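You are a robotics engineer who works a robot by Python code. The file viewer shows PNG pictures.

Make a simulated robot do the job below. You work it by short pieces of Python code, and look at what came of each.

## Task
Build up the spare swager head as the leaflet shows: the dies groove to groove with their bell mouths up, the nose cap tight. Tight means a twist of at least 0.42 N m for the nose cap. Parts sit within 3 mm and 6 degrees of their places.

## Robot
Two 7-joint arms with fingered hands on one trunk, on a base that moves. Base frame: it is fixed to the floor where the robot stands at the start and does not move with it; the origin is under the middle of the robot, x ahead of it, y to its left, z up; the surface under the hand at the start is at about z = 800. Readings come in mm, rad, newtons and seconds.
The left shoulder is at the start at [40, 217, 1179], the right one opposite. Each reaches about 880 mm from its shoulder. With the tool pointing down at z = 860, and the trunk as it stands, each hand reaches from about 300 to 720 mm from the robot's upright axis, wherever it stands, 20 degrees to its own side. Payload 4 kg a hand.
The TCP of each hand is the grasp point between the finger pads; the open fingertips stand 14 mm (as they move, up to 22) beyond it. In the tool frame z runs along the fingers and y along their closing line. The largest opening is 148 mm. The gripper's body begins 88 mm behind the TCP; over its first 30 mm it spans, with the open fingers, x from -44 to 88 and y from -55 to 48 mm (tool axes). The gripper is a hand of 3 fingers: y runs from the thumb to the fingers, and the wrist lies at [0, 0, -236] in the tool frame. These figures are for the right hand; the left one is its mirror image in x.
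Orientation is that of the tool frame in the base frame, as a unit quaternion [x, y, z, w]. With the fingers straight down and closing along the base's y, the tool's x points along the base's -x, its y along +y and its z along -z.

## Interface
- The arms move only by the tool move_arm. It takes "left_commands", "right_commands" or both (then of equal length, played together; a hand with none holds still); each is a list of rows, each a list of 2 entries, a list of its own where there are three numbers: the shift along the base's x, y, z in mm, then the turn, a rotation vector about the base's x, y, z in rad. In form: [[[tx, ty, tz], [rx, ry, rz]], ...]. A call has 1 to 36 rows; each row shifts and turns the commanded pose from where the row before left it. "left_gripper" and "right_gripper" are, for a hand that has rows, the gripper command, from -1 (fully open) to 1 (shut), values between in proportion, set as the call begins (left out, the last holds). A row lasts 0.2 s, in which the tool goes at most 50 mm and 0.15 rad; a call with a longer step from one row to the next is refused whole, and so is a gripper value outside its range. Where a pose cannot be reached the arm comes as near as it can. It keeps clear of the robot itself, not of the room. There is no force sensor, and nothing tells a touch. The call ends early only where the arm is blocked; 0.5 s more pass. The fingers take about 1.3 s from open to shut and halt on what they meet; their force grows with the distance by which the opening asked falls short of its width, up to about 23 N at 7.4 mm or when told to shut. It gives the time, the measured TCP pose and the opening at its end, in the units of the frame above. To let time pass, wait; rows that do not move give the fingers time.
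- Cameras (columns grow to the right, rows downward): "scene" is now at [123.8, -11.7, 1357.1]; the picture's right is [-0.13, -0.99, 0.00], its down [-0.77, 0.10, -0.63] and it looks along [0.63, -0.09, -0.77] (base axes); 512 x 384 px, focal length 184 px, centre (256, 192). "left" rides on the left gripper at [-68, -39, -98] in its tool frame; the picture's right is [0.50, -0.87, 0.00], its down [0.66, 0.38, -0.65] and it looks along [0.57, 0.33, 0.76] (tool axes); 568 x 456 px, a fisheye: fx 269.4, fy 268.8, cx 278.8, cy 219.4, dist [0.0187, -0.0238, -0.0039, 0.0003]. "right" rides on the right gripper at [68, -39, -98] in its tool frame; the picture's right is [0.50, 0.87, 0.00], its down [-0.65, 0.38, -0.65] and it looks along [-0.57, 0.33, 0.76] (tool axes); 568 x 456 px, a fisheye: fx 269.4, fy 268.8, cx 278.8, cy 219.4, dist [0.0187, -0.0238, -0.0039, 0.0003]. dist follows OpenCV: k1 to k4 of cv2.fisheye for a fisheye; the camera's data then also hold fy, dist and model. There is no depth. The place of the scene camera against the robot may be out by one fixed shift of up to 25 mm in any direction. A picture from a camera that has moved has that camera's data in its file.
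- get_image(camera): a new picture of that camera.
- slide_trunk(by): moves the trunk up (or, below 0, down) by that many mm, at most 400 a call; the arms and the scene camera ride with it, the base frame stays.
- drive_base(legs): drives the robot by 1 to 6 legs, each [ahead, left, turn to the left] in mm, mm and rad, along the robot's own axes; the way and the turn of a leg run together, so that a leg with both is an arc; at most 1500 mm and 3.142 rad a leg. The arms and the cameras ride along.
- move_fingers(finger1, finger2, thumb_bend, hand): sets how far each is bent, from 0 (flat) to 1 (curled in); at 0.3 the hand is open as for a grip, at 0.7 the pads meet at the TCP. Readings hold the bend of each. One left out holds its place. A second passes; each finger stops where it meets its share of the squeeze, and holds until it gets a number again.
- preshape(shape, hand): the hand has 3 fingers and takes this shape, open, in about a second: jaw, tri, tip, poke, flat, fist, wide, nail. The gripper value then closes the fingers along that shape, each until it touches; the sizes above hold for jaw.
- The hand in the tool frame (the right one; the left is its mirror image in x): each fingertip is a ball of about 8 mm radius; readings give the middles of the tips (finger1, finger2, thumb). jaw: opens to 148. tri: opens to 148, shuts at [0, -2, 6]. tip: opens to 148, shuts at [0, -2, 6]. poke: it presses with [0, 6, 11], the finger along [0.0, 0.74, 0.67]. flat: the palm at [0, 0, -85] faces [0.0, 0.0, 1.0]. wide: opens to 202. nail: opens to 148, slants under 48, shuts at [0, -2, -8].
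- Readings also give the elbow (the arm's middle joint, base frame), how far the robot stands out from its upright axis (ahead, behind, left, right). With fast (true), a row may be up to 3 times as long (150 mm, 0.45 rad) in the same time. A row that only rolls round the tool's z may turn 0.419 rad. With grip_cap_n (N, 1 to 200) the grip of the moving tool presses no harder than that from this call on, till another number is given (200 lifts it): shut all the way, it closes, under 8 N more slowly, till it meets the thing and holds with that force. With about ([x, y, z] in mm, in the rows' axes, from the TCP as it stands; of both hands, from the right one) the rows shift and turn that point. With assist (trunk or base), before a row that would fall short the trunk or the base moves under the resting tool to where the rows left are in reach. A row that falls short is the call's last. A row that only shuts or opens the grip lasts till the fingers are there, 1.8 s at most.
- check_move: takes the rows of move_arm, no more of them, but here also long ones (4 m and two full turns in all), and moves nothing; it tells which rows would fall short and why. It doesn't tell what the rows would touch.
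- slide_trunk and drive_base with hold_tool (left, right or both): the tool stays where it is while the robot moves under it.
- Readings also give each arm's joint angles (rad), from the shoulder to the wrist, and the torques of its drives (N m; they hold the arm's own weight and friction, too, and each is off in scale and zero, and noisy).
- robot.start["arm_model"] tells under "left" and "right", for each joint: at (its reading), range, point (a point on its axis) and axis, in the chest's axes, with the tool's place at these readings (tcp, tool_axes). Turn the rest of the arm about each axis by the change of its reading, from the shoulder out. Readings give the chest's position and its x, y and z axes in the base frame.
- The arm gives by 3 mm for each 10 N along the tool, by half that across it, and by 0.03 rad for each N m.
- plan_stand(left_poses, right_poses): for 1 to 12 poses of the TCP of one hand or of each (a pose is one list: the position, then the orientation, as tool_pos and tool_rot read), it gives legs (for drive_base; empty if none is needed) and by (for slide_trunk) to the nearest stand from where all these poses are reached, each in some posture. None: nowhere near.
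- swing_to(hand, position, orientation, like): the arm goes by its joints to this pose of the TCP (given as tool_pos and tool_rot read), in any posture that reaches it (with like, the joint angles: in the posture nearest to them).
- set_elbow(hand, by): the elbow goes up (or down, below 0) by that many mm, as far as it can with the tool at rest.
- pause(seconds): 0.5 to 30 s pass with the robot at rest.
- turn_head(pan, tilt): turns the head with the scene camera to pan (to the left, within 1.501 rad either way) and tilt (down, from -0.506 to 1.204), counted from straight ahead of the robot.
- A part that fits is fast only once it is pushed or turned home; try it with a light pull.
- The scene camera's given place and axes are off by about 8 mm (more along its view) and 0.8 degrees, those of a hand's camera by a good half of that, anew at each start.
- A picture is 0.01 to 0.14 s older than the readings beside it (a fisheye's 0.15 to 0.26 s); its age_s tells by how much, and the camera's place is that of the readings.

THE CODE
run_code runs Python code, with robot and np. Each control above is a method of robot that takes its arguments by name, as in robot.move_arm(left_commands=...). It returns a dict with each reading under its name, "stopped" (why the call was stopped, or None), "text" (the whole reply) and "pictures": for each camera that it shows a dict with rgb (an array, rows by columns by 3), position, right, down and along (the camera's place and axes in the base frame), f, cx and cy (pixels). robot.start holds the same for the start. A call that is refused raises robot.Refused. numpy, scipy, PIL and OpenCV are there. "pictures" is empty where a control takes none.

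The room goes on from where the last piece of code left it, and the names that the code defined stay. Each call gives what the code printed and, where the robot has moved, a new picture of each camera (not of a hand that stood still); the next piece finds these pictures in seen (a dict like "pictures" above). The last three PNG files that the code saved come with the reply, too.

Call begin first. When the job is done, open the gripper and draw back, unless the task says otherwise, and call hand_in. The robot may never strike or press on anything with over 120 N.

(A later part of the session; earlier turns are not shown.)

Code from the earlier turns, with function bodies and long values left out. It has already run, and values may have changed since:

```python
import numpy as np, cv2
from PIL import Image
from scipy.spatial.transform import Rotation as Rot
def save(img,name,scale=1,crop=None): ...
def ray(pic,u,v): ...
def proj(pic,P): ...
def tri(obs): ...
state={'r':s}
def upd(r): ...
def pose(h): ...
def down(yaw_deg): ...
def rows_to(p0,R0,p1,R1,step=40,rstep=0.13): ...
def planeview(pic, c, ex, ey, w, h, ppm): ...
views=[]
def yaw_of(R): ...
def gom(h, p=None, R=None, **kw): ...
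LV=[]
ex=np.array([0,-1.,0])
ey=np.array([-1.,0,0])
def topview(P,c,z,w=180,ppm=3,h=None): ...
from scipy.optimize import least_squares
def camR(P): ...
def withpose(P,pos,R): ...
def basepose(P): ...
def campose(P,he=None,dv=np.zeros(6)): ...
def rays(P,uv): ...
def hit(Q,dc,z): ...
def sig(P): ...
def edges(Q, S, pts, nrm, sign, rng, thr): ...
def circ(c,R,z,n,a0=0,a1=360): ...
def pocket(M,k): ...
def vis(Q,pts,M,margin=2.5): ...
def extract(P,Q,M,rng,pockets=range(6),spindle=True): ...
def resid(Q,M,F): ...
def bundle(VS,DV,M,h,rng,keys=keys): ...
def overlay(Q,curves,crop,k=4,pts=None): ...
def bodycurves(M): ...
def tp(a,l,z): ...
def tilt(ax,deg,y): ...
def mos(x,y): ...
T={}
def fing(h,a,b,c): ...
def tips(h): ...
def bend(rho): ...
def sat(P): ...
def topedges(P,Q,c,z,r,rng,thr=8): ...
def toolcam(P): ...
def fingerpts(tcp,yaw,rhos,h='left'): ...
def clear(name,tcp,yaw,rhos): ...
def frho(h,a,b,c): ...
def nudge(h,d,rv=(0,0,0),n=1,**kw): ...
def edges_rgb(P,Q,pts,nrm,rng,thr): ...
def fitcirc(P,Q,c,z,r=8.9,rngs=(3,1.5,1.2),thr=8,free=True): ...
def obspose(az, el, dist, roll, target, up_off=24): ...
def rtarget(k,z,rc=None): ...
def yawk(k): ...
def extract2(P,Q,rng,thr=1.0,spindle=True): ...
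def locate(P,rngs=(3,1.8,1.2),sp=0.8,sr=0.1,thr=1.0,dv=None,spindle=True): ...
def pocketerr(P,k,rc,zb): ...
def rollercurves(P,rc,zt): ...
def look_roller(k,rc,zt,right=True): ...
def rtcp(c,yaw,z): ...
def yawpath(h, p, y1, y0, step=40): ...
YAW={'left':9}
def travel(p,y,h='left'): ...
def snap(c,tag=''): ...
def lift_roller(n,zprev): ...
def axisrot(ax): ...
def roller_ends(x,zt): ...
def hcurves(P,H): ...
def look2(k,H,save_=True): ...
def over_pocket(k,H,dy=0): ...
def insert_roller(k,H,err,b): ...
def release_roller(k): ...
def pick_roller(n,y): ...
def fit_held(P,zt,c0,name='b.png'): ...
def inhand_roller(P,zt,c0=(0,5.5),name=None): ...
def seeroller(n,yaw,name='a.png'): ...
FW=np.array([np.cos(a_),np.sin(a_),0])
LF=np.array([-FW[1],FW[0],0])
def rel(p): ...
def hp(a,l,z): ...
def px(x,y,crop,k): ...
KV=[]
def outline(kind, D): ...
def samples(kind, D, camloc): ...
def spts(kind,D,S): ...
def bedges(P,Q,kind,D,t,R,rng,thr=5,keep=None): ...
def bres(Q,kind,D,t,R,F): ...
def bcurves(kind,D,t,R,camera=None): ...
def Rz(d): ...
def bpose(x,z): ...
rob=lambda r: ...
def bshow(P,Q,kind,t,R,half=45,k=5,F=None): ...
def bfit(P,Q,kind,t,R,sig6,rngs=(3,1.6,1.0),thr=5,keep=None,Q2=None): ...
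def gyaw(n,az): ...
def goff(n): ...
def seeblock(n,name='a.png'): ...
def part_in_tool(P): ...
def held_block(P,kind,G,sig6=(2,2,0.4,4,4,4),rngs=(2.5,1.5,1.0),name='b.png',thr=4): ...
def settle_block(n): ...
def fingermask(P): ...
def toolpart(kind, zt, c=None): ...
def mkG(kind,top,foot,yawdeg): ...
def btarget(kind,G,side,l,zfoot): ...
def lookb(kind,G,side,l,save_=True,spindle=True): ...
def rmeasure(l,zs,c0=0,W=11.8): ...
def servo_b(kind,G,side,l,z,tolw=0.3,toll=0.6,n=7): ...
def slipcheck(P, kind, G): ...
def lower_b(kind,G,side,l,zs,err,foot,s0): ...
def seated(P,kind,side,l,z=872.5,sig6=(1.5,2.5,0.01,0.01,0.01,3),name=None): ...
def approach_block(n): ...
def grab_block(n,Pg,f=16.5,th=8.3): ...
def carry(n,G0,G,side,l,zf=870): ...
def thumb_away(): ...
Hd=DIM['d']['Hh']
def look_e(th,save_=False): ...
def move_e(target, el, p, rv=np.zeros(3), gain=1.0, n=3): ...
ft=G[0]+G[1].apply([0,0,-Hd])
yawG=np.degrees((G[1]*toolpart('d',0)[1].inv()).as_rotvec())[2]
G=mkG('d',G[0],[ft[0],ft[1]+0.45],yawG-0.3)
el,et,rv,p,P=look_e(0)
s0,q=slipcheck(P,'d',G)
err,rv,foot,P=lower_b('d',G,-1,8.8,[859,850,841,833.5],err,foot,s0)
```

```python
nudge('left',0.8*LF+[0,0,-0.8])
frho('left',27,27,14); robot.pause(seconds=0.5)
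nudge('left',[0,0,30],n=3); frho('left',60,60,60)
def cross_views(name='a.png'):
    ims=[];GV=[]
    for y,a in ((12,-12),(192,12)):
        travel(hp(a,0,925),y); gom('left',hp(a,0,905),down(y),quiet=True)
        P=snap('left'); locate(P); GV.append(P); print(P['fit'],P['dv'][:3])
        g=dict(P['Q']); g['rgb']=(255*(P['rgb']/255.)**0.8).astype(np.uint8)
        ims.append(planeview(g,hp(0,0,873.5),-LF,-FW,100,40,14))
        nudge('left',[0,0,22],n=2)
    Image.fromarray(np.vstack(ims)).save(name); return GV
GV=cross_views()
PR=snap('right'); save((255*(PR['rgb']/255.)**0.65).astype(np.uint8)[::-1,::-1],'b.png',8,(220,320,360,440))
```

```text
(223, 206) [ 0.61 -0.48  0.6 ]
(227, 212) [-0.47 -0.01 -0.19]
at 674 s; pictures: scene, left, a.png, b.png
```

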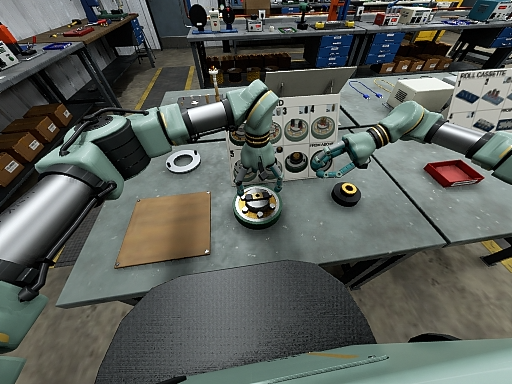

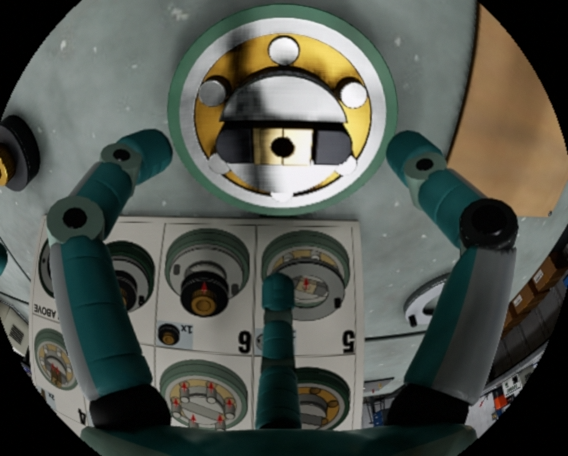

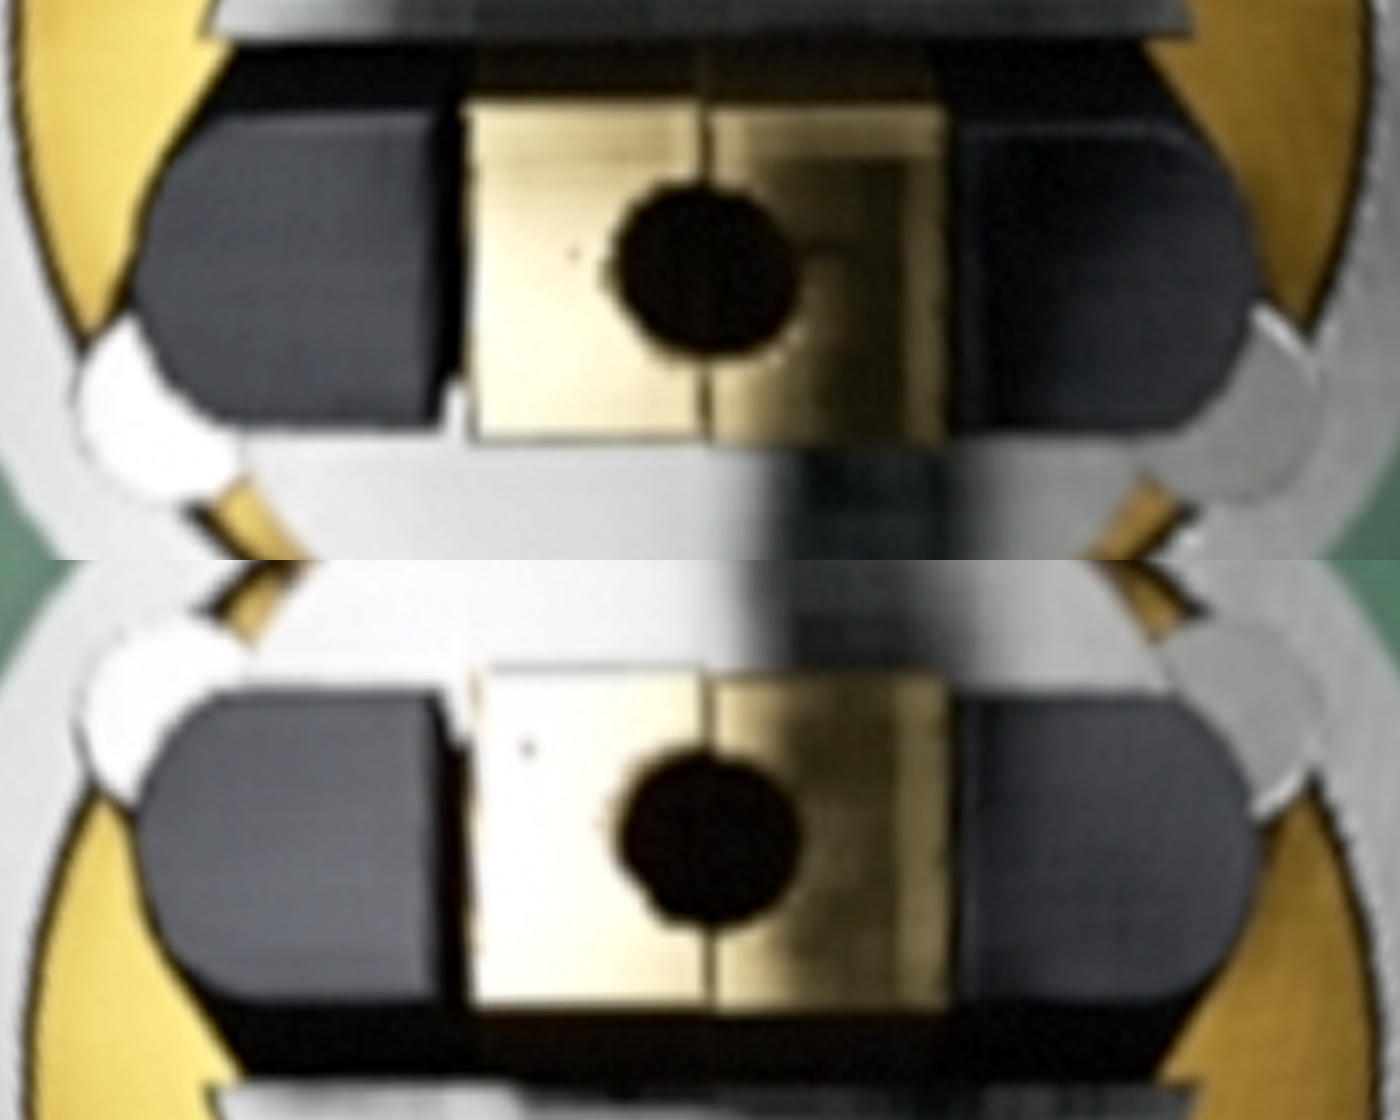

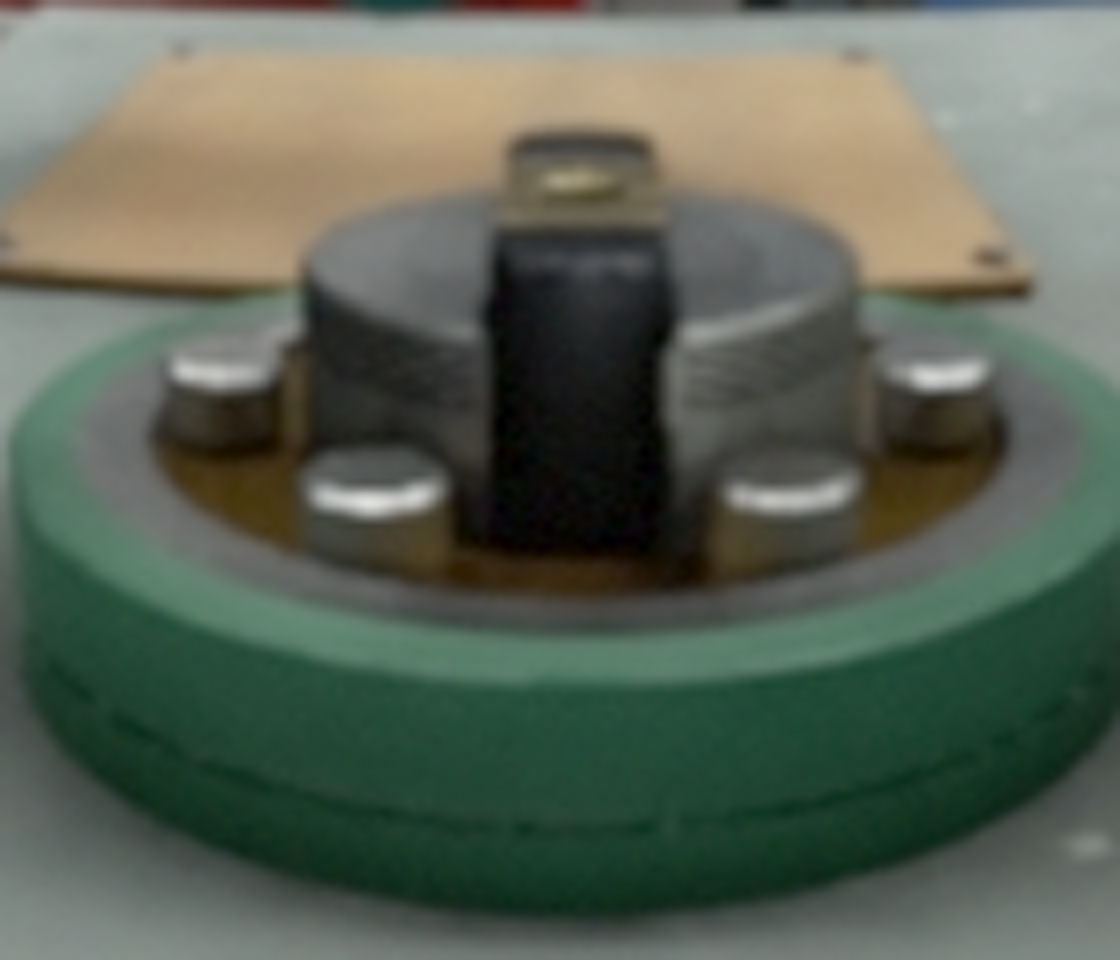

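```python
for p,y in [((760,170,900),190),((790,150,900),190),((800,200,900),150),((885,105,830),160)]:
    r=robot.check_move(left_commands=rows_to(*pose('left'),p,down(y),100,0.3)); print(p,r['text'][:420].replace('\n',' | '))
q=down(162).as_quat().tolist()
print(robot.plan_stand(left_poses=[[886,103,822]+q,[886,103,900]+q])['text'])
print(state['r']['robot x, y, heading'],state['r']['trunk travel left (down, up)'],state['r']['stands out'])
```

```text
(760, 170, 900) every row is in reach | left fingertips at the last pose, as now bent (base frame): [[714.0, 132.0, 894.0], [818.0, 151.0, 894.0], [749.0, 232.0, 894.0]]
(790, 150, 900) left hand would fall short: row 4 (row 4: the arm is stretched; short by 4.0 mm and 0.0 rad; the last pose is in reach with the trunk moved by -50.0 mm; with assist the robot looks for a place from which the rows are in reach) | left fingertips at the last pose, as now bent (base frame): [[744.0, 112.0, 894.0], [848.0, 131.0, 894.0], [780.0, 212.0, 894.0]]
(800, 200, 900) every row is in reach | left fingertips at the last pose, as now bent (base frame): [[739.0, 201.0, 894.0], [831.0, 149.0, 894.0], [831.0, 255.0, 894.0]]
(885, 105, 830) left hand would fall short: row 3, 4, 5 (row 3: the arm is stretched; short by 14.0 mm and 0.017 rad; no clear posture reaches the last pose from here; it does with the base 200.0 mm ahead and 0.0 to the left; with assist the robot looks for a place from which the rows are in reach) | left fingertips at the last pose, as now bent (base frame): [[825.0, 95.0, 824.0], [925.0, 60.0, 824.0], [906.0, 164.0, 824.0]]
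legs: [[75.0, 75.0, 0.0], [0.0, 0.0, -1.047]]
by: -200.0
[66.3, 161.6, -0.32] [-352.0, 153.0] [585.0, 276.0, 276.0, 598.0]
at 674 s; pictures: scene
```

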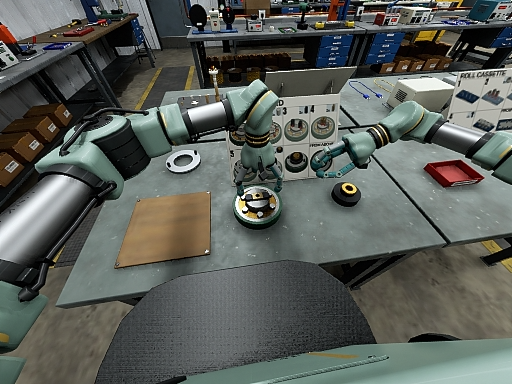

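```python
bx,by,bh=state['r']['robot x, y, heading']
def torobot(p): 
    q=np.asarray(p)[:2]-[bx,by]; c,s_=np.cos(bh),np.sin(bh); return np.array([c*q[0]+s_*q[1],-s_*q[0]+c*q[1]])
def support(P,u,v):
    Q=campose(P); o,d=ray(Q,u,v); o2=torobot(o); d2=torobot(o+d)-o2; t=-(o2@d2)/(d2@d2); q=o2+t*d2
    return round(float(np.degrees(np.arctan2(q[1],q[0])))),round(float(np.hypot(*q))),'z',round(float(o[2]+t*d[2]))
Pt=[v for v in views if v['cam']=='left' and abs(v['tp'][0]-531)<40 and v['tag']=='board']
sel=[KV[1],KV[2],LV[5],LV[6],LV[4],LV[7]]
ims=[]
for P in sel:
    Q=campose(P); a=(255*(P['rgb']/255.)**0.6).astype(np.uint8).copy()
    for rad,col in ((200,(0,255,0)),(250,(255,255,0)),(275,(255,0,0))):
        for z in (500,800):
            pts=circ((bx,by),rad,z,180)[0]; ok=((pts-Q['position'])@Q['along'])>0
            for u,v in proj(Q,pts[ok]): cv2.circle(a,(int(round(u)),int(round(v))),1 if z==800 else 0,col,-1)
    ims.append(a)
Image.fromarray(np.vstack([np.hstack(ims[:3]),np.hstack(ims[3:])])).save('a.png')
```

```text
at 674 s; pictures: a.png
```

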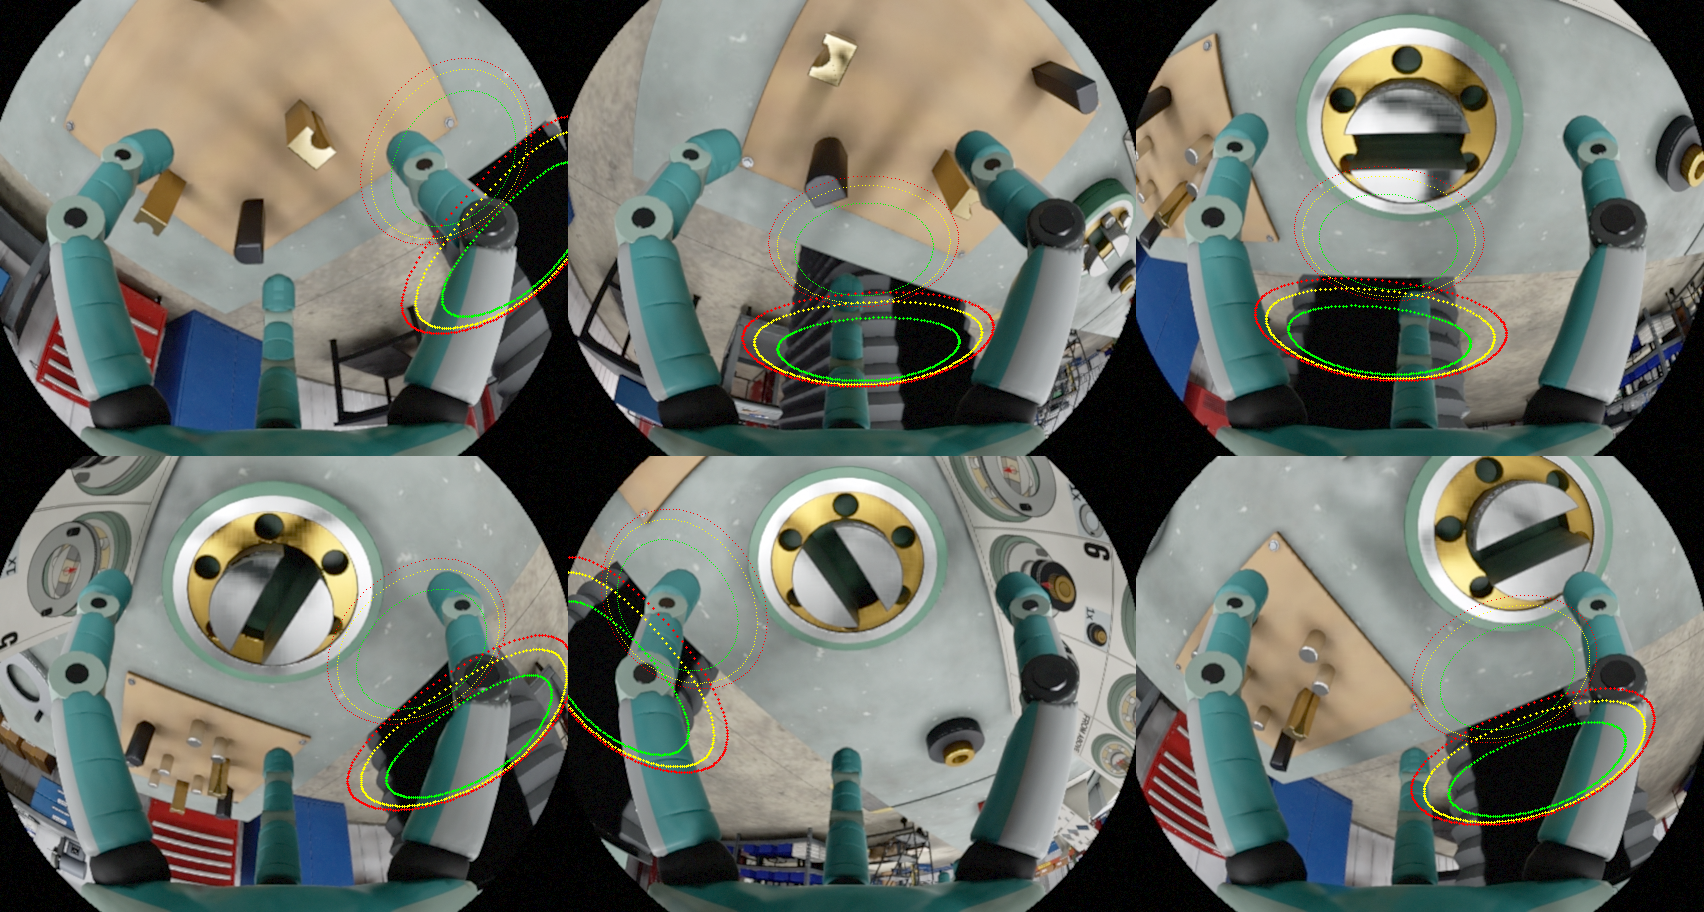

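```python
def fromrobot(a,l,z):
    x,y,h=state['r']['robot x, y, heading']; c,s_=np.cos(h),np.sin(h); return np.array([x+c*a-s_*l,y+s_*a+c*l,z])
gom('right',pose('right')[0]+[-20,-30,50],None); gom('right',fromrobot(400,-300,1030),down(-10))
travel(fromrobot(450,100,1000),170); travel(fromrobot(400,330,1000),190)
r=upd(robot.drive_base(legs=[[0,110,0],[0,0,-0.873]])); print(r['stopped'],r['robot x, y, heading'],r['stands out'])
cmd={h:pose(h) for h in ('left','right')}; YAW['left']=140
print(pose('left')[0],yaw_of(pose('left')[1]))
for p,y in [((885,103,900),162),((885,103,820),162),((885,103,820),120)]:
    r=robot.check_move(left_commands=rows_to(*pose('left'),p,down(y),100,0.3)); print(p,r['text'][:300].replace('\n',' | '))
```

```text
right t 675.2 pos [ 437.2 -273.5 1016.8] cmd-err [ 0.6 -0.4 -2.5] rot-err deg [ 0.08  0.   -0.03] w 11.0 stopped None
right t 678.1 pos [ 353.3 -249.4 1033.4] cmd-err [ 1.68 -0.4   3.4 ] rot-err deg [ 0.12  0.1  -0.1 ] w 11.0 stopped None
None [98.1, 263.0, -1.162] [481.0, 276.0, 608.0, 591.0]
[565.5  26.2 994.4] 141.35535704251012
(885, 103, 900) every row is in reach | left fingertips at the last pose, as now bent (base frame): [[826.0, 90.0, 894.0], [927.0, 57.0, 895.0], [905.0, 162.0, 894.0]]
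(885, 103, 820) every row is in reach | left fingertips at the last pose, as now bent (base frame): [[826.0, 90.0, 814.0], [927.0, 57.0, 815.0], [905.0, 162.0, 814.0]]
(885, 103, 820) every row is in reach | left fingertips at the last pose, as now bent (base frame): [[833.0, 133.0, 814.0], [886.0, 41.0, 815.0], [940.0, 134.0, 814.0]]
at 686 s; pictures: scene, right, left
```

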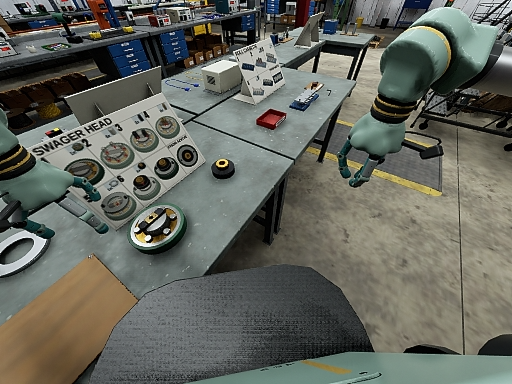

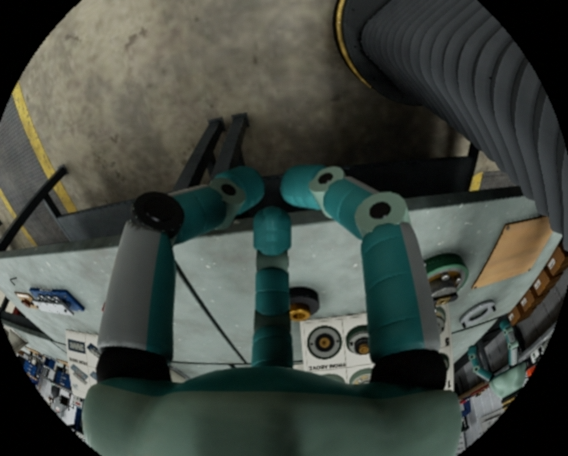

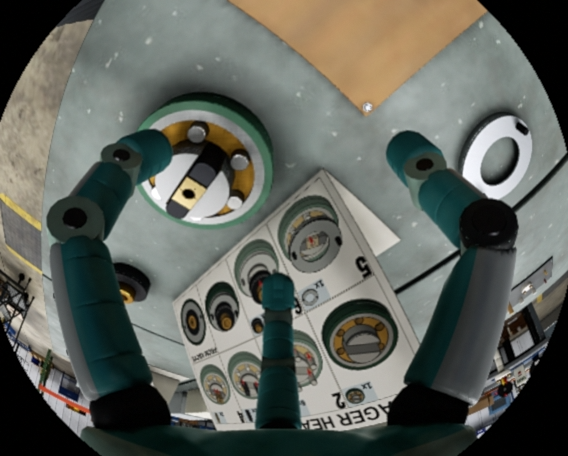

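```python
frho('left',82,82,82)
travel(hp(0,0,945),141); P=snap('left'); locate(P,(6,4,2,1.2),sp=4,sr=0.3); print('head',P['dv'],P['fit'])
travel([640,170,960],150)
RV=[]
for xy,y,z in [((880,110),190,915),((870,120),130,890),((885,110),75,915),((835,130),165,880)]:
    travel([*xy,z],y); RV.append(snap('left','ring'))
ims=[topview(campose(P),(888,103),814,190,3.5) for P in RV]
Image.fromarray(np.vstack([np.hstack(ims[:2]),np.hstack(ims[2:])])).save('a.png')
save(RV[-1]['rgb'],'b.png',4,(130,50,430,300))
```

```text
head [ 0.71  0.31  0.09 -0.08 -0.06  0.01] (248, 235)
at 703 s; pictures: scene, left, a.png, b.png
```

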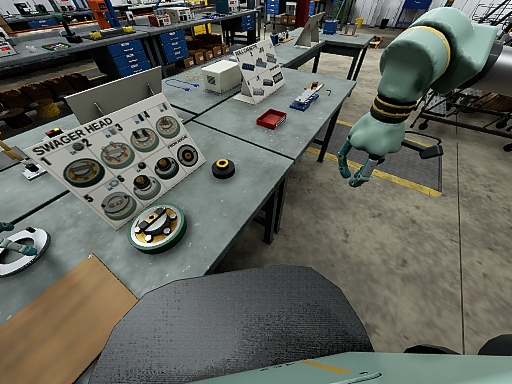

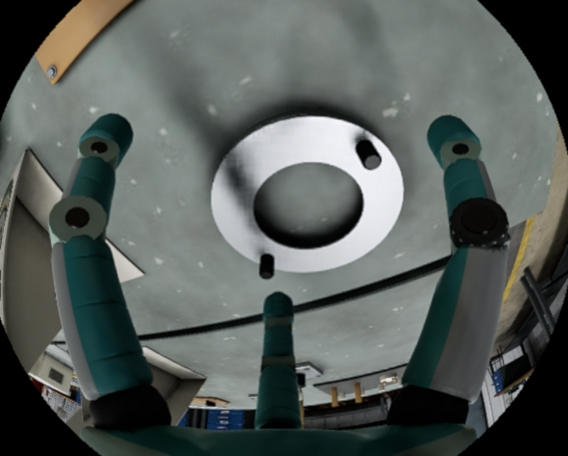

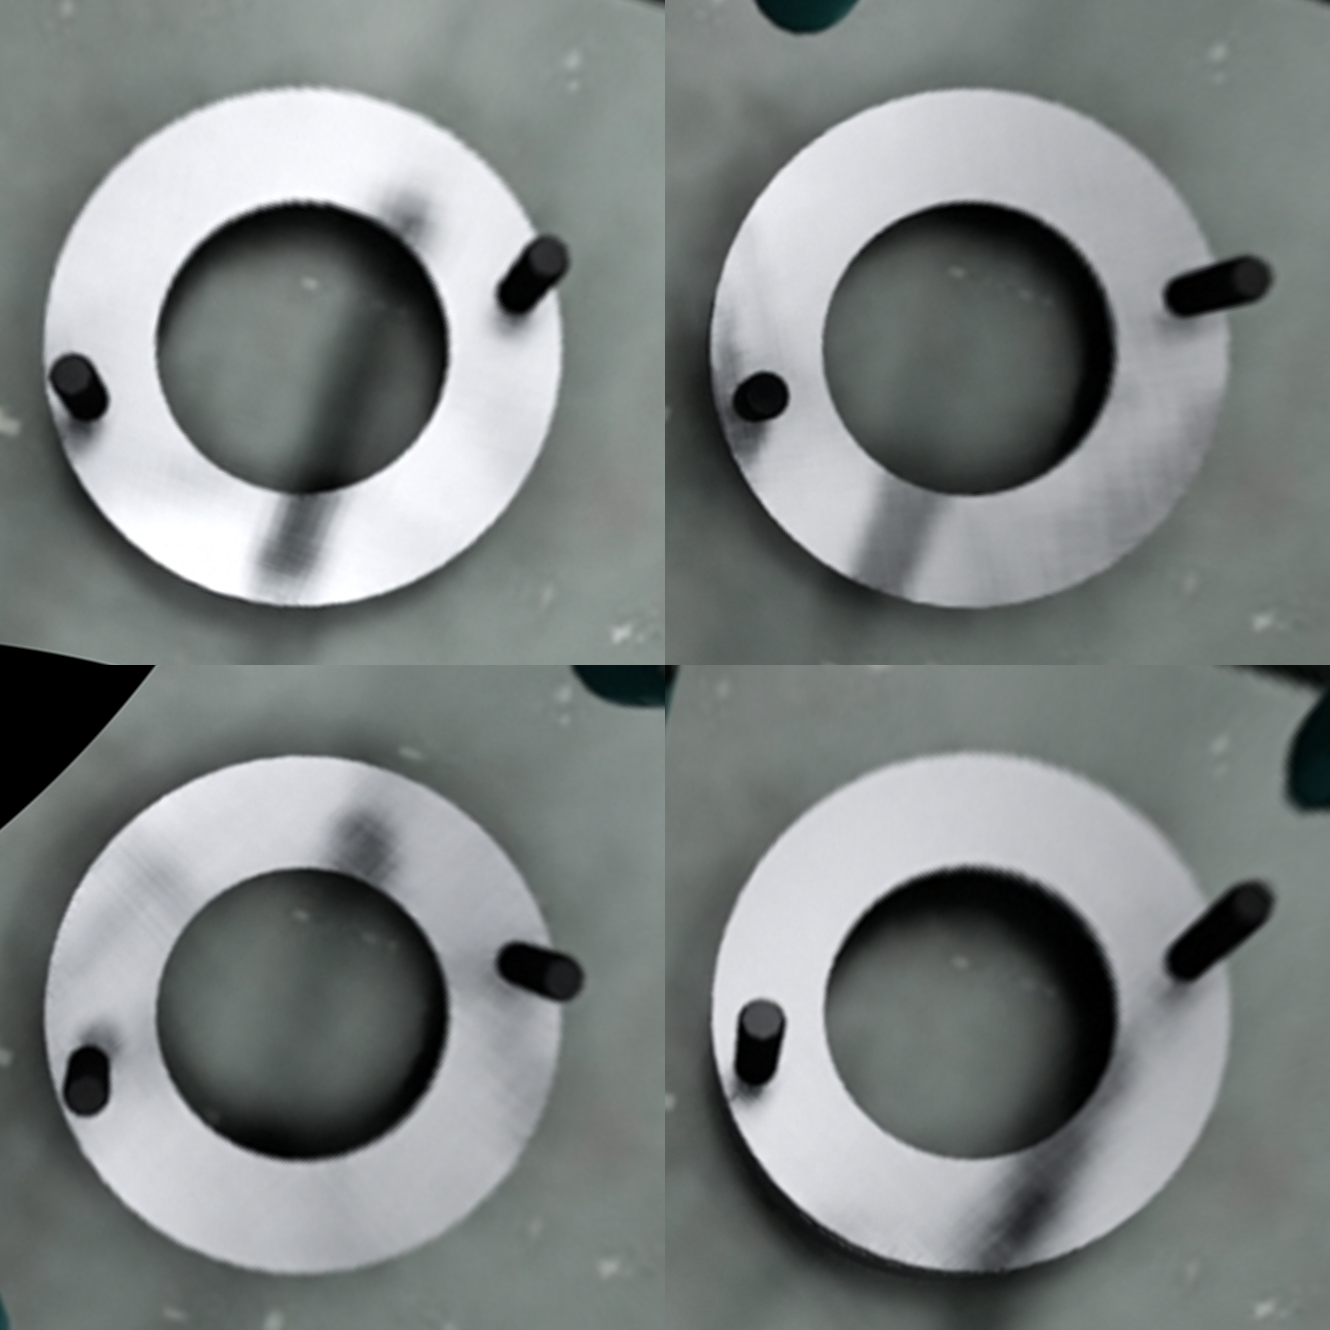

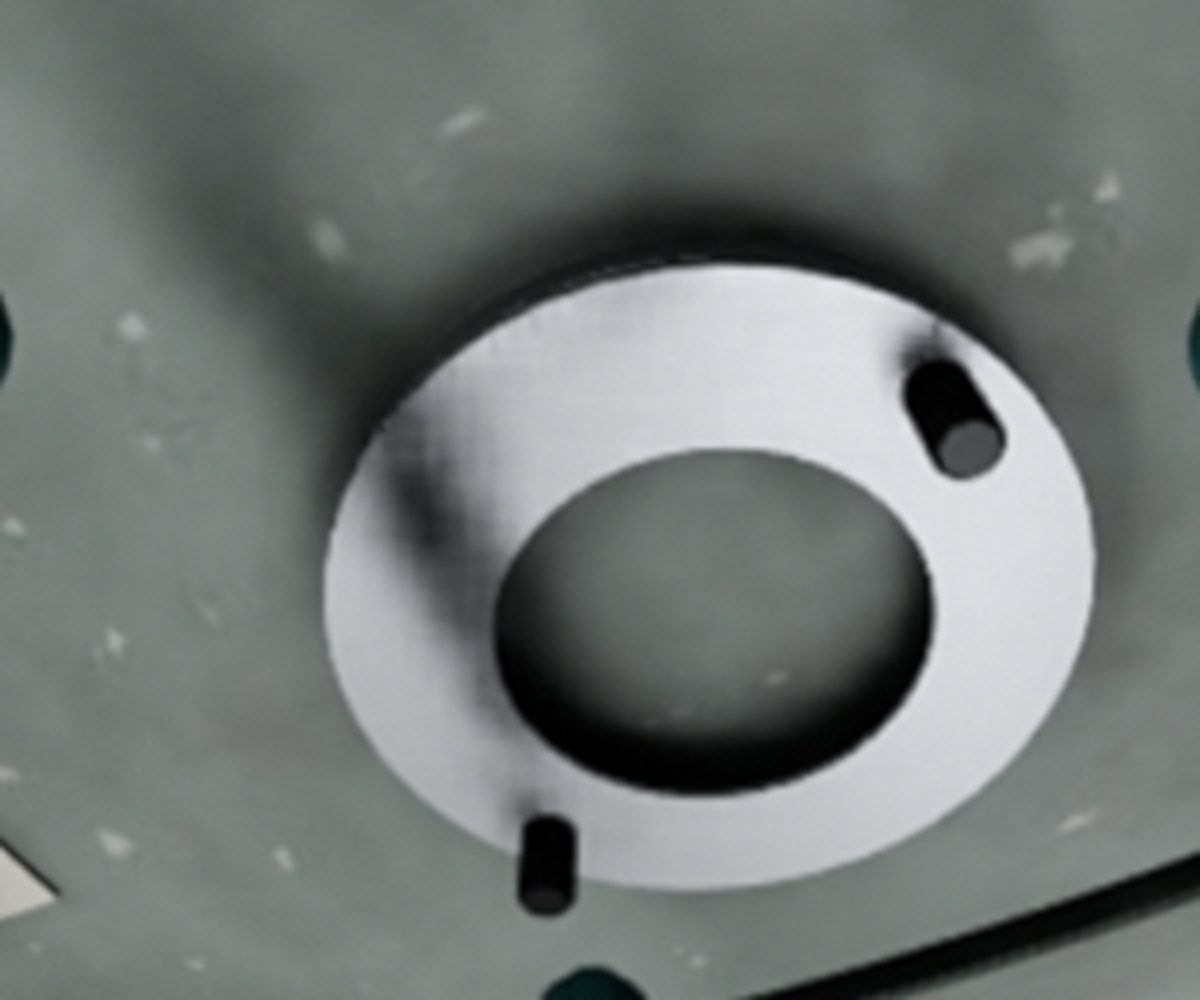

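```python
RG=dict(c=np.array([883.8,111.5]),z=814.,Ro=74.,Ri=41.6)
def ringedges(P,Q,c,z,Ro,Ri,rng,R=None):
    out=[]
    for rad,sg in ((Ro,-1),(Ri,1)):
        p,n=circ((0,0),rad,0,120)
        if R is not None: p,n=R.apply(p),R.apply(n)
        U,_=edges(Q,sig(P)['B'],p+[*c,z],n,sg,rng,12)
        if len(U): U=U[fingermask(P)[np.round(U[:,1]).astype(int),np.round(U[:,0]).astype(int)]==0]
        out.append((U,rays(P,U) if len(U) else np.zeros((0,3))))
    return out
RDv=np.zeros((len(RV),6)); x=np.r_[RG['c'],RG['z'],RG['Ro'],RG['Ri'],RDv.ravel()]
for rng in (3,1.5):
    FF=[ringedges(P,campose(P,None,d),x[:2],x[2],x[3],x[4],rng) for P,d in zip(RV,x[5:].reshape(-1,6))]
    def f(x):
        dv=x[5:].reshape(-1,6); r=[]
        for P,d,F in zip(RV,dv,FF):
            Q=campose(P,None,d)
            for (U,dc),rad in zip(F,x[3:5]): r.append(np.linalg.norm(hit(Q,dc,x[2])-x[:2],axis=1)-rad)
        return np.r_[rob(np.concatenate(r)/0.6),(dv/np.array([.7,.7,.7,.1,.1,.1])).ravel()]
    so=least_squares(f,x,x_scale='jac'); x=so.x
RG=dict(c=x[:2],z=x[2],Ro=x[3],Ri=x[4]); print(RG,np.sqrt(np.diag(np.linalg.inv(so.jac.T@so.jac)))[:5])
RQs=[campose(P,None,d) for P,d in zip(RV,x[5:].reshape(-1,6))]; Q0s=[campose(P) for P in RV]
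def mos4(x_,y_):
    i=int(x_//665)+2*int(y_//665); X=np.array([888,103,814.])+(x_%665-332.5)/3.5*ex+(y_%665-332.5)/3.5*ey
    return (RQs[i],*proj(Q0s[i],X))
for n,o in dict(speck1=[(310,283),(957,271),(301,915),(961,962)],speck2=[(622,633),(1264,621),(609,1268),(1265,1309)],speck3=[(574,62),(1217,52),(1219,745)],pegL=[(73,376),(765,394),(86,1094),(763,1021)],pegR=[(547,258),(1250,279),(562,978),(1252,903)]).items():
    T[n],res=tri([mos4(*q) for q in o]); print(n,T[n],res)
d=T['pegL']-T['pegR']; print('peg azimuth',np.degrees(np.arctan2(d[1],d[0])),np.linalg.norm(d)/2)
for b in (0.26,0.22,0.18,0.3):
    fing('left',b,b,b); upd(robot.pause(seconds=0.5)); t=tips('left'); print(b,np.hypot(t[:,0],t[:,1]),t[:,2],state['r']['left_gripper_width'])
Qt=toolcam(RV[-1])
for name,az,uvs in [('thumb',270,[(461,149),(478,217)]),('f',150,[(99,147),(77,217)])]:
    a=np.radians(az); u=np.array([np.cos(a),np.sin(a),0]); n=np.array([-u[1],u[0],0]); n=n*np.sign(n@Qt['position'])
    for uv in uvs:
        o,d=ray(Qt,*uv); t=(9.5-o@n)/(d@n); q=o+t*d; print(name,uv,round(q@u,1),round(q[2],1))
```

```text
{'c': array([883.31, 111.66]), 'z': np.float64(814.9349403526807), 'Ro': np.float64(73.50514788167641), 'Ri': np.float64(41.696799670699036)} [0.41 0.47 0.99 0.38 0.22]
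speck1 [909.24 107.62 799.87] [0.13, 0.21, 0.05, 0.19]
speck2 [801.38  13.15 800.54] [0.82, 0.06, 0.38, 0.43]
speck3 [977.69  26.41 798.93] [0.07, 0.06, 0.04]
pegL [868.55 172.45 833.47] [0.38, 0.33, 0.13, 0.23]
pegR [898.08  50.45 833.78] [0.3, 0.28, 0.19, 0.2]
peg azimuth 103.60519853650048 62.76607218215362
0.26 [85.83 86.33 86.9 ] [3.3 3.9 4.2] 135.3
0.22 [91.69 91.3  91.  ] [2.  2.1 1.6] 143.1
0.18 [95.94 95.73 96.4 ] [-0.6 -0.9 -2.2] 150.9
0.3 [82.43 81.95 82.3 ] [5.6 6.5 6.3] 127.2
thumb (461, 149) 77.9 -17.7
thumb (478, 217) 66.2 -47.2
f (99, 147) 77.4 -17.6
f (77, 217) 66.7 -48.4
at 709 s; pictures: scene
```

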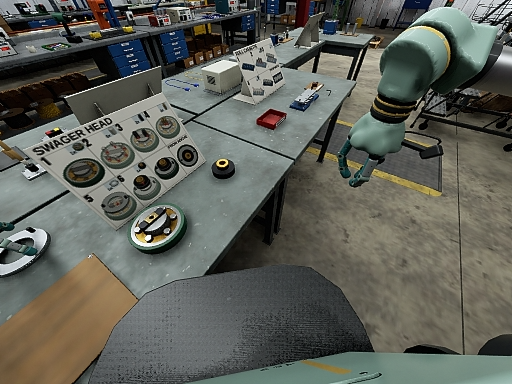

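```python
RG['Ro']=73.65; RG['Ri']=41.75; RG['z']=814.5
def ringfit(P,Q,c,z,R=None,sig5=(3,3,0.5,0.2,0.2),rngs=(4,2,1.2),flip=False):
    x=np.zeros(5); sig5=np.array(sig5,float); R0=Rot.identity() if R is None else R
    mk=lambda x:(np.array([*c,z])+x[:3],Rot.from_rotvec(np.radians([x[3],x[4],0]))*R0)
    Rm=np.array([Q['right'],Q['down'],Q['along']]); o=Q['position']
    def res(x,F):
        t,R=mk(x); ax=R.apply([0,0,1.]); r=[]
        for (U,dc),rad in zip(F,(RG['Ro'],RG['Ri'])):
            d=dc@Rm; X=o+d*(((t-o)@ax)/(d@ax))[:,None]; r.append(np.linalg.norm(X-t,axis=1)-rad)
        return np.concatenate(r)
    for rng in rngs:
        t,R=mk(x); F=ringedges(P,Q,t[:2],t[2],RG['Ro'],RG['Ri'],rng,R)
        so=least_squares(lambda x:np.r_[rob(res(x,F)/0.5),x/sig5],x,x_scale=sig5); x=so.x
    r=res(x,F); ringfit.q=(len(r),int((abs(r)<0.35).sum())); ringfit.U=np.vstack([f[0] for f in F]); ringfit.x=x
    return mk(x)
def rcurves(t,R): return [t+R.apply(circ((0,0),r,0,90)[0]) for r in (RG['Ro'],RG['Ri'])]
def seering():
    P=snap('left'); Q=campose(P); t,R=ringfit(P,Q,RG['c'],RG['z'],sig5=(3,3,0.7,0.2,0.2)); p,Rt=P['bp']
    h=p[2]-t[2]+RG['z']; err=(t-p)[:2]
    print('tcp',p,'ring',t,ringfit.q,'to go',err,'height',round(h,2),'tilt',np.degrees(Rt.apply([0,0,1])[:2]))
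    Image.fromarray(overlay(Q,rcurves(t,R),(60,40,500,340),3,ringfit.U)).save('a.png')
    return err,h,P
yR=163.6
travel([*RG['c'],870],yR); fing('left',0.22,0.22,0.22)
gom('left',[*RG['c'],845],down(yR),step=12,quiet=True)
err,h,P=seering(); assert np.hypot(*err)<4
nudge('left',[*err,826-h],n=4); err,h,P=seering(); assert np.hypot(*err)<3
nudge('left',[*err,816.5-h],n=4)
for i in range(4):
    err,h,P=seering()
    if np.hypot(*err)<0.8 and abs(h-815.8)<0.7: break
    nudge('left',[*err*0.8,(815.8-h)*0.7])
```

```text
tcp [882.2  110.54 845.03] ring [883.44 111.91 814.72] (228, 222) to go [1.23 1.37] height 844.81 tilt [ 0.05 -0.12]
tcp [882.93 113.01 826.73] ring [883.37 111.87 814.25] (223, 214) to go [ 0.44 -1.14] height 826.98 tilt [ 0.08 -0.09]
tcp [883.79 110.98 816.58] ring [883.92 111.76 814.19] (225, 216) to go [0.14 0.78] height 816.89 tilt [ 0.14 -0.13]
tcp [884.66 111.26 816.13] ring [883.55 111.54 814.68] (224, 218) to go [-1.11  0.28] height 815.95 tilt [ 0.1  -0.17]
tcp [884.47 110.7  815.89] ring [884.33 111.4  814.39] (225, 218) to go [-0.14  0.7 ] height 816.01 tilt [ 0.18 -0.12]
at 718 s; pictures: scene, left, a.png
```

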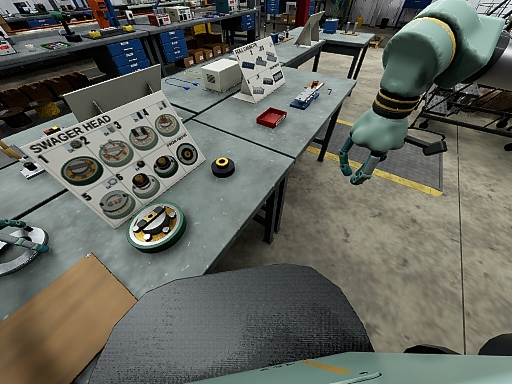

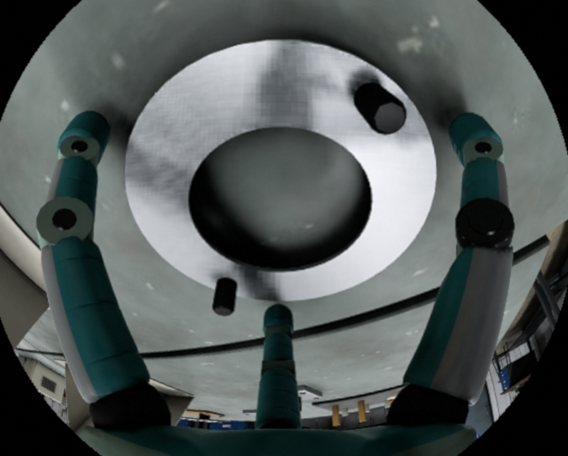

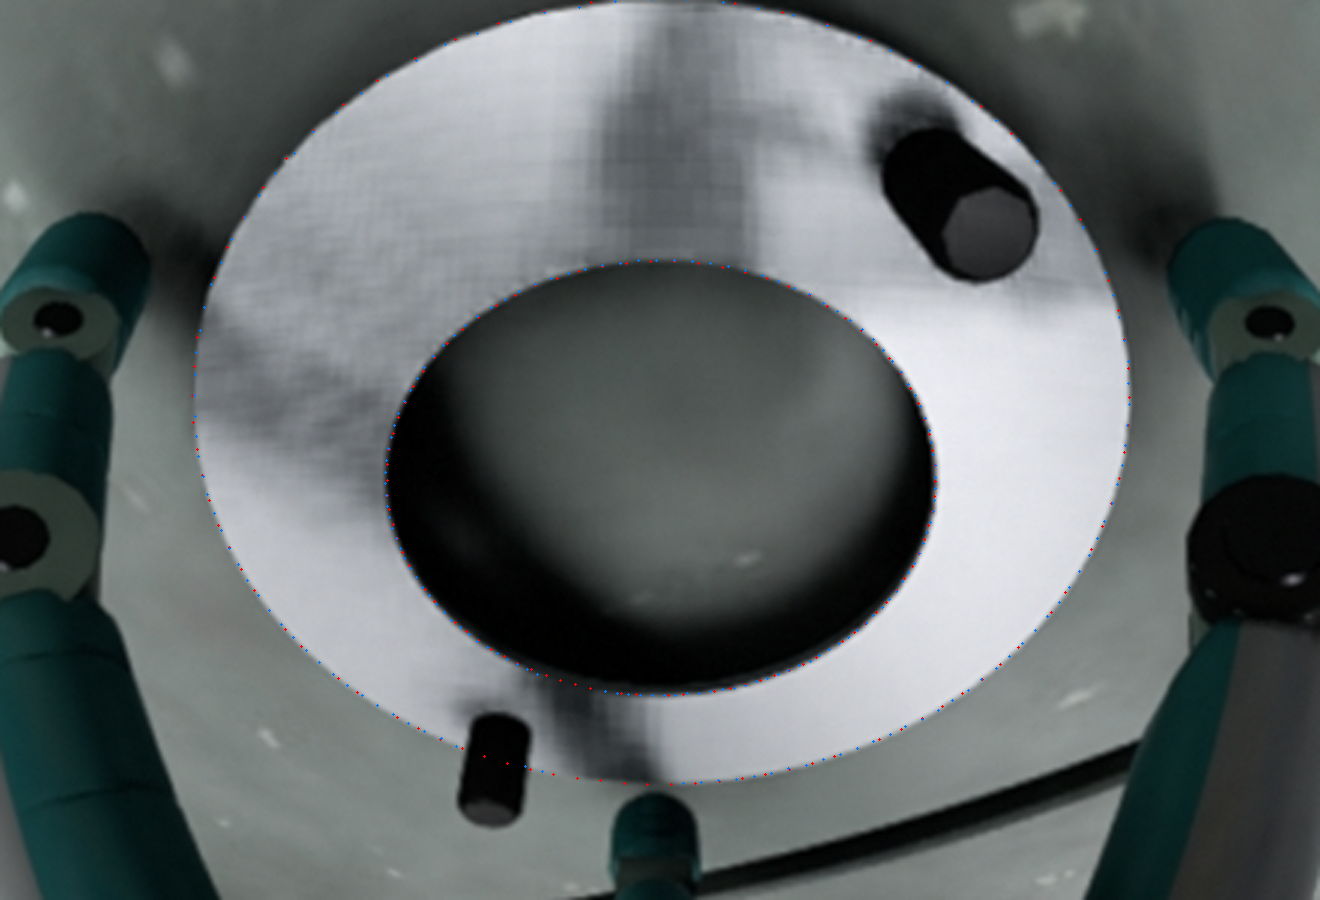

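```python
def heldring(P,t0,R0=None,sig5=(3,3,2,2,2),name='a.png'):
    Qt=toolcam(P); t,R=ringfit(P,Qt,t0[:2],t0[2],R0,sig5)
    print('in hand',t,'tilt',np.degrees(R.as_rotvec()),ringfit.q)
    if name: Image.fromarray(overlay(Qt,rcurves(t,R),(60,20,500,340),3,ringfit.U)).save(name)
    return t,R
fing('left',0.275,0.275,0.275); print(tips('left').ravel())
fing('left',0.35,0.35,0.35); P=snap('left'); print(tips('left').ravel(),state['r']['left_bend'])
HR=heldring(P,np.array([0,0,1.5]),name='b.png')
nudge('left',[0,0,7],n=4); P=snap('left'); print(P['bp'][0],tips('left').ravel())
HR=heldring(P,HR[0])
```

```text
[-74.5  43.6   4.6  74.4  43.2   3.9   0.1 -85.3   3.7]
[-67.4  40.5   5.3  67.3  40.8   5.4   0.6 -78.1   4.5] [0.32, 0.32, 0.33]
in hand [ 0.32 -1.29  1.01] tilt [0.13 0.06 0.  ] (214, 210)
[884.67 111.23 823.7 ] [-65.1  40.3   6.3  67.7  40.1   5.2  -0.4 -78.7   6.2]
in hand [ 0.78 -0.45  2.06] tilt [-0.43  0.34  0.  ] (212, 206)
at 723 s; pictures: scene, left, b.png, a.png
```

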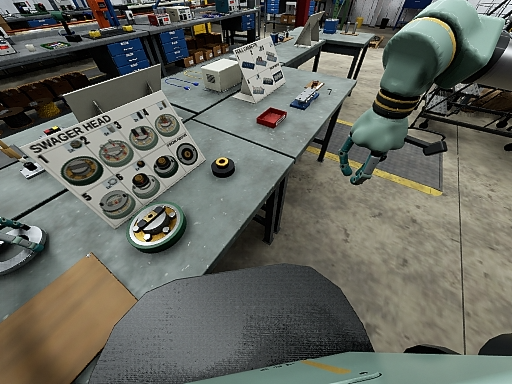

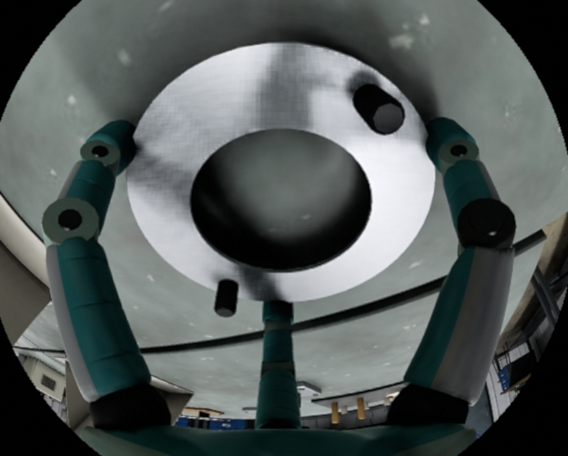

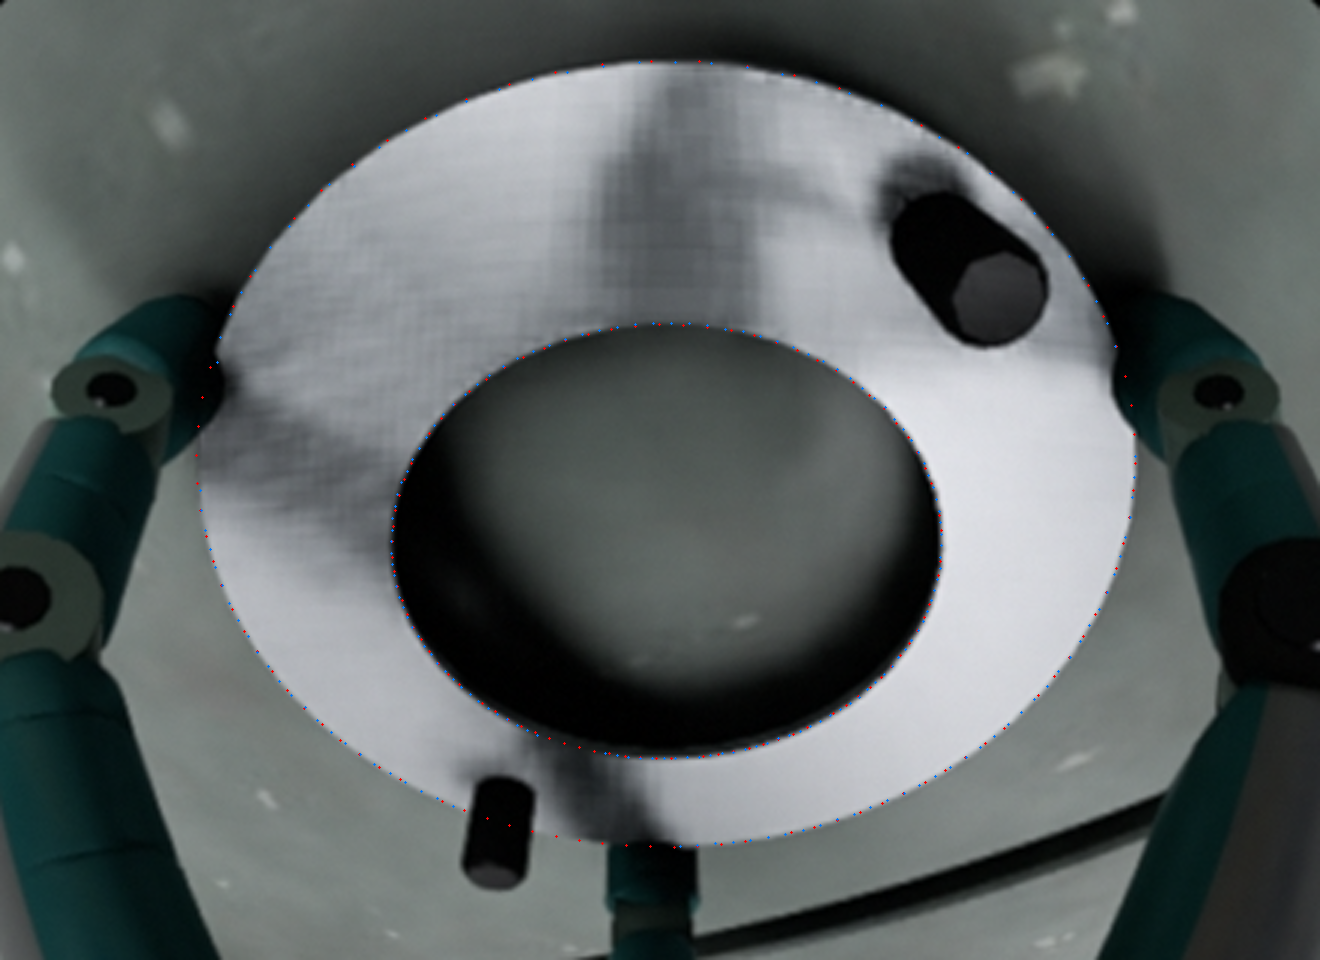

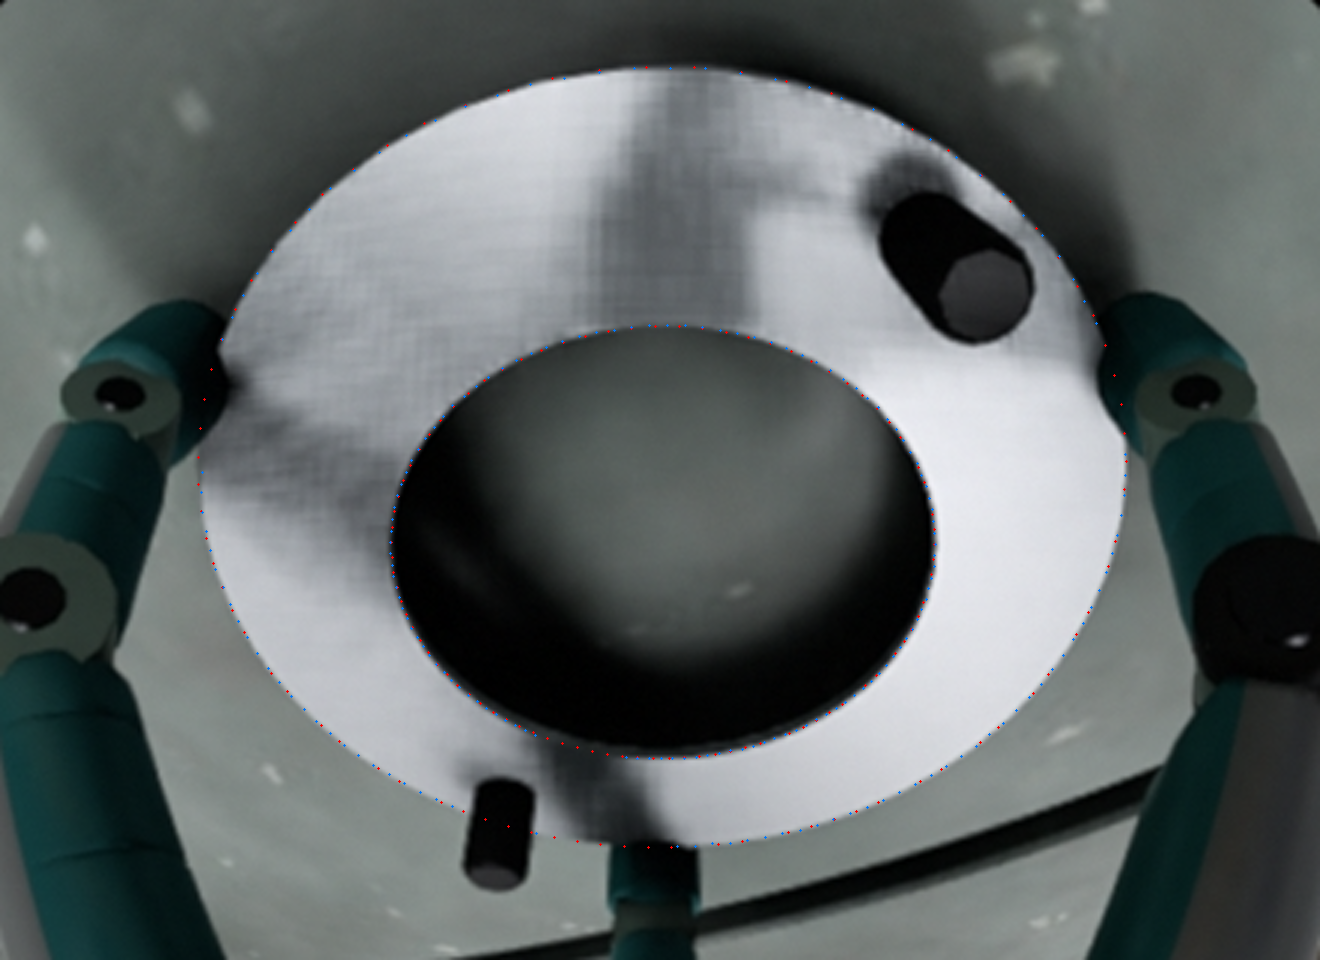

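```python
for i in range(2):
    upd(robot.pause(seconds=4)); P=snap('left'); HR=heldring(P,HR[0],HR[1],name=None)
print(tips('left').ravel(),state['r']['left_joint torques'])
nudge('left',[0,0,10],n=3); P=snap('left'); HR=heldring(P,HR[0],HR[1])
```

```text
in hand [ 0.78 -0.47  2.07] tilt [-0.47  0.35 -0.  ] (213, 207)
in hand [ 0.78 -0.46  2.06] tilt [-0.46  0.34 -0.  ] (214, 207)
[-65.1  40.3   6.3  67.7  40.1   5.2  -0.4 -78.7   6.2] [12.88, 6.69, 4.88, -0.31, 0.02, -0.08, -0.08]
in hand [ 0.8  -0.43  2.08] tilt [-0.44  0.35  0.  ] (213, 209)
at 733 s; pictures: scene, left, a.png
```

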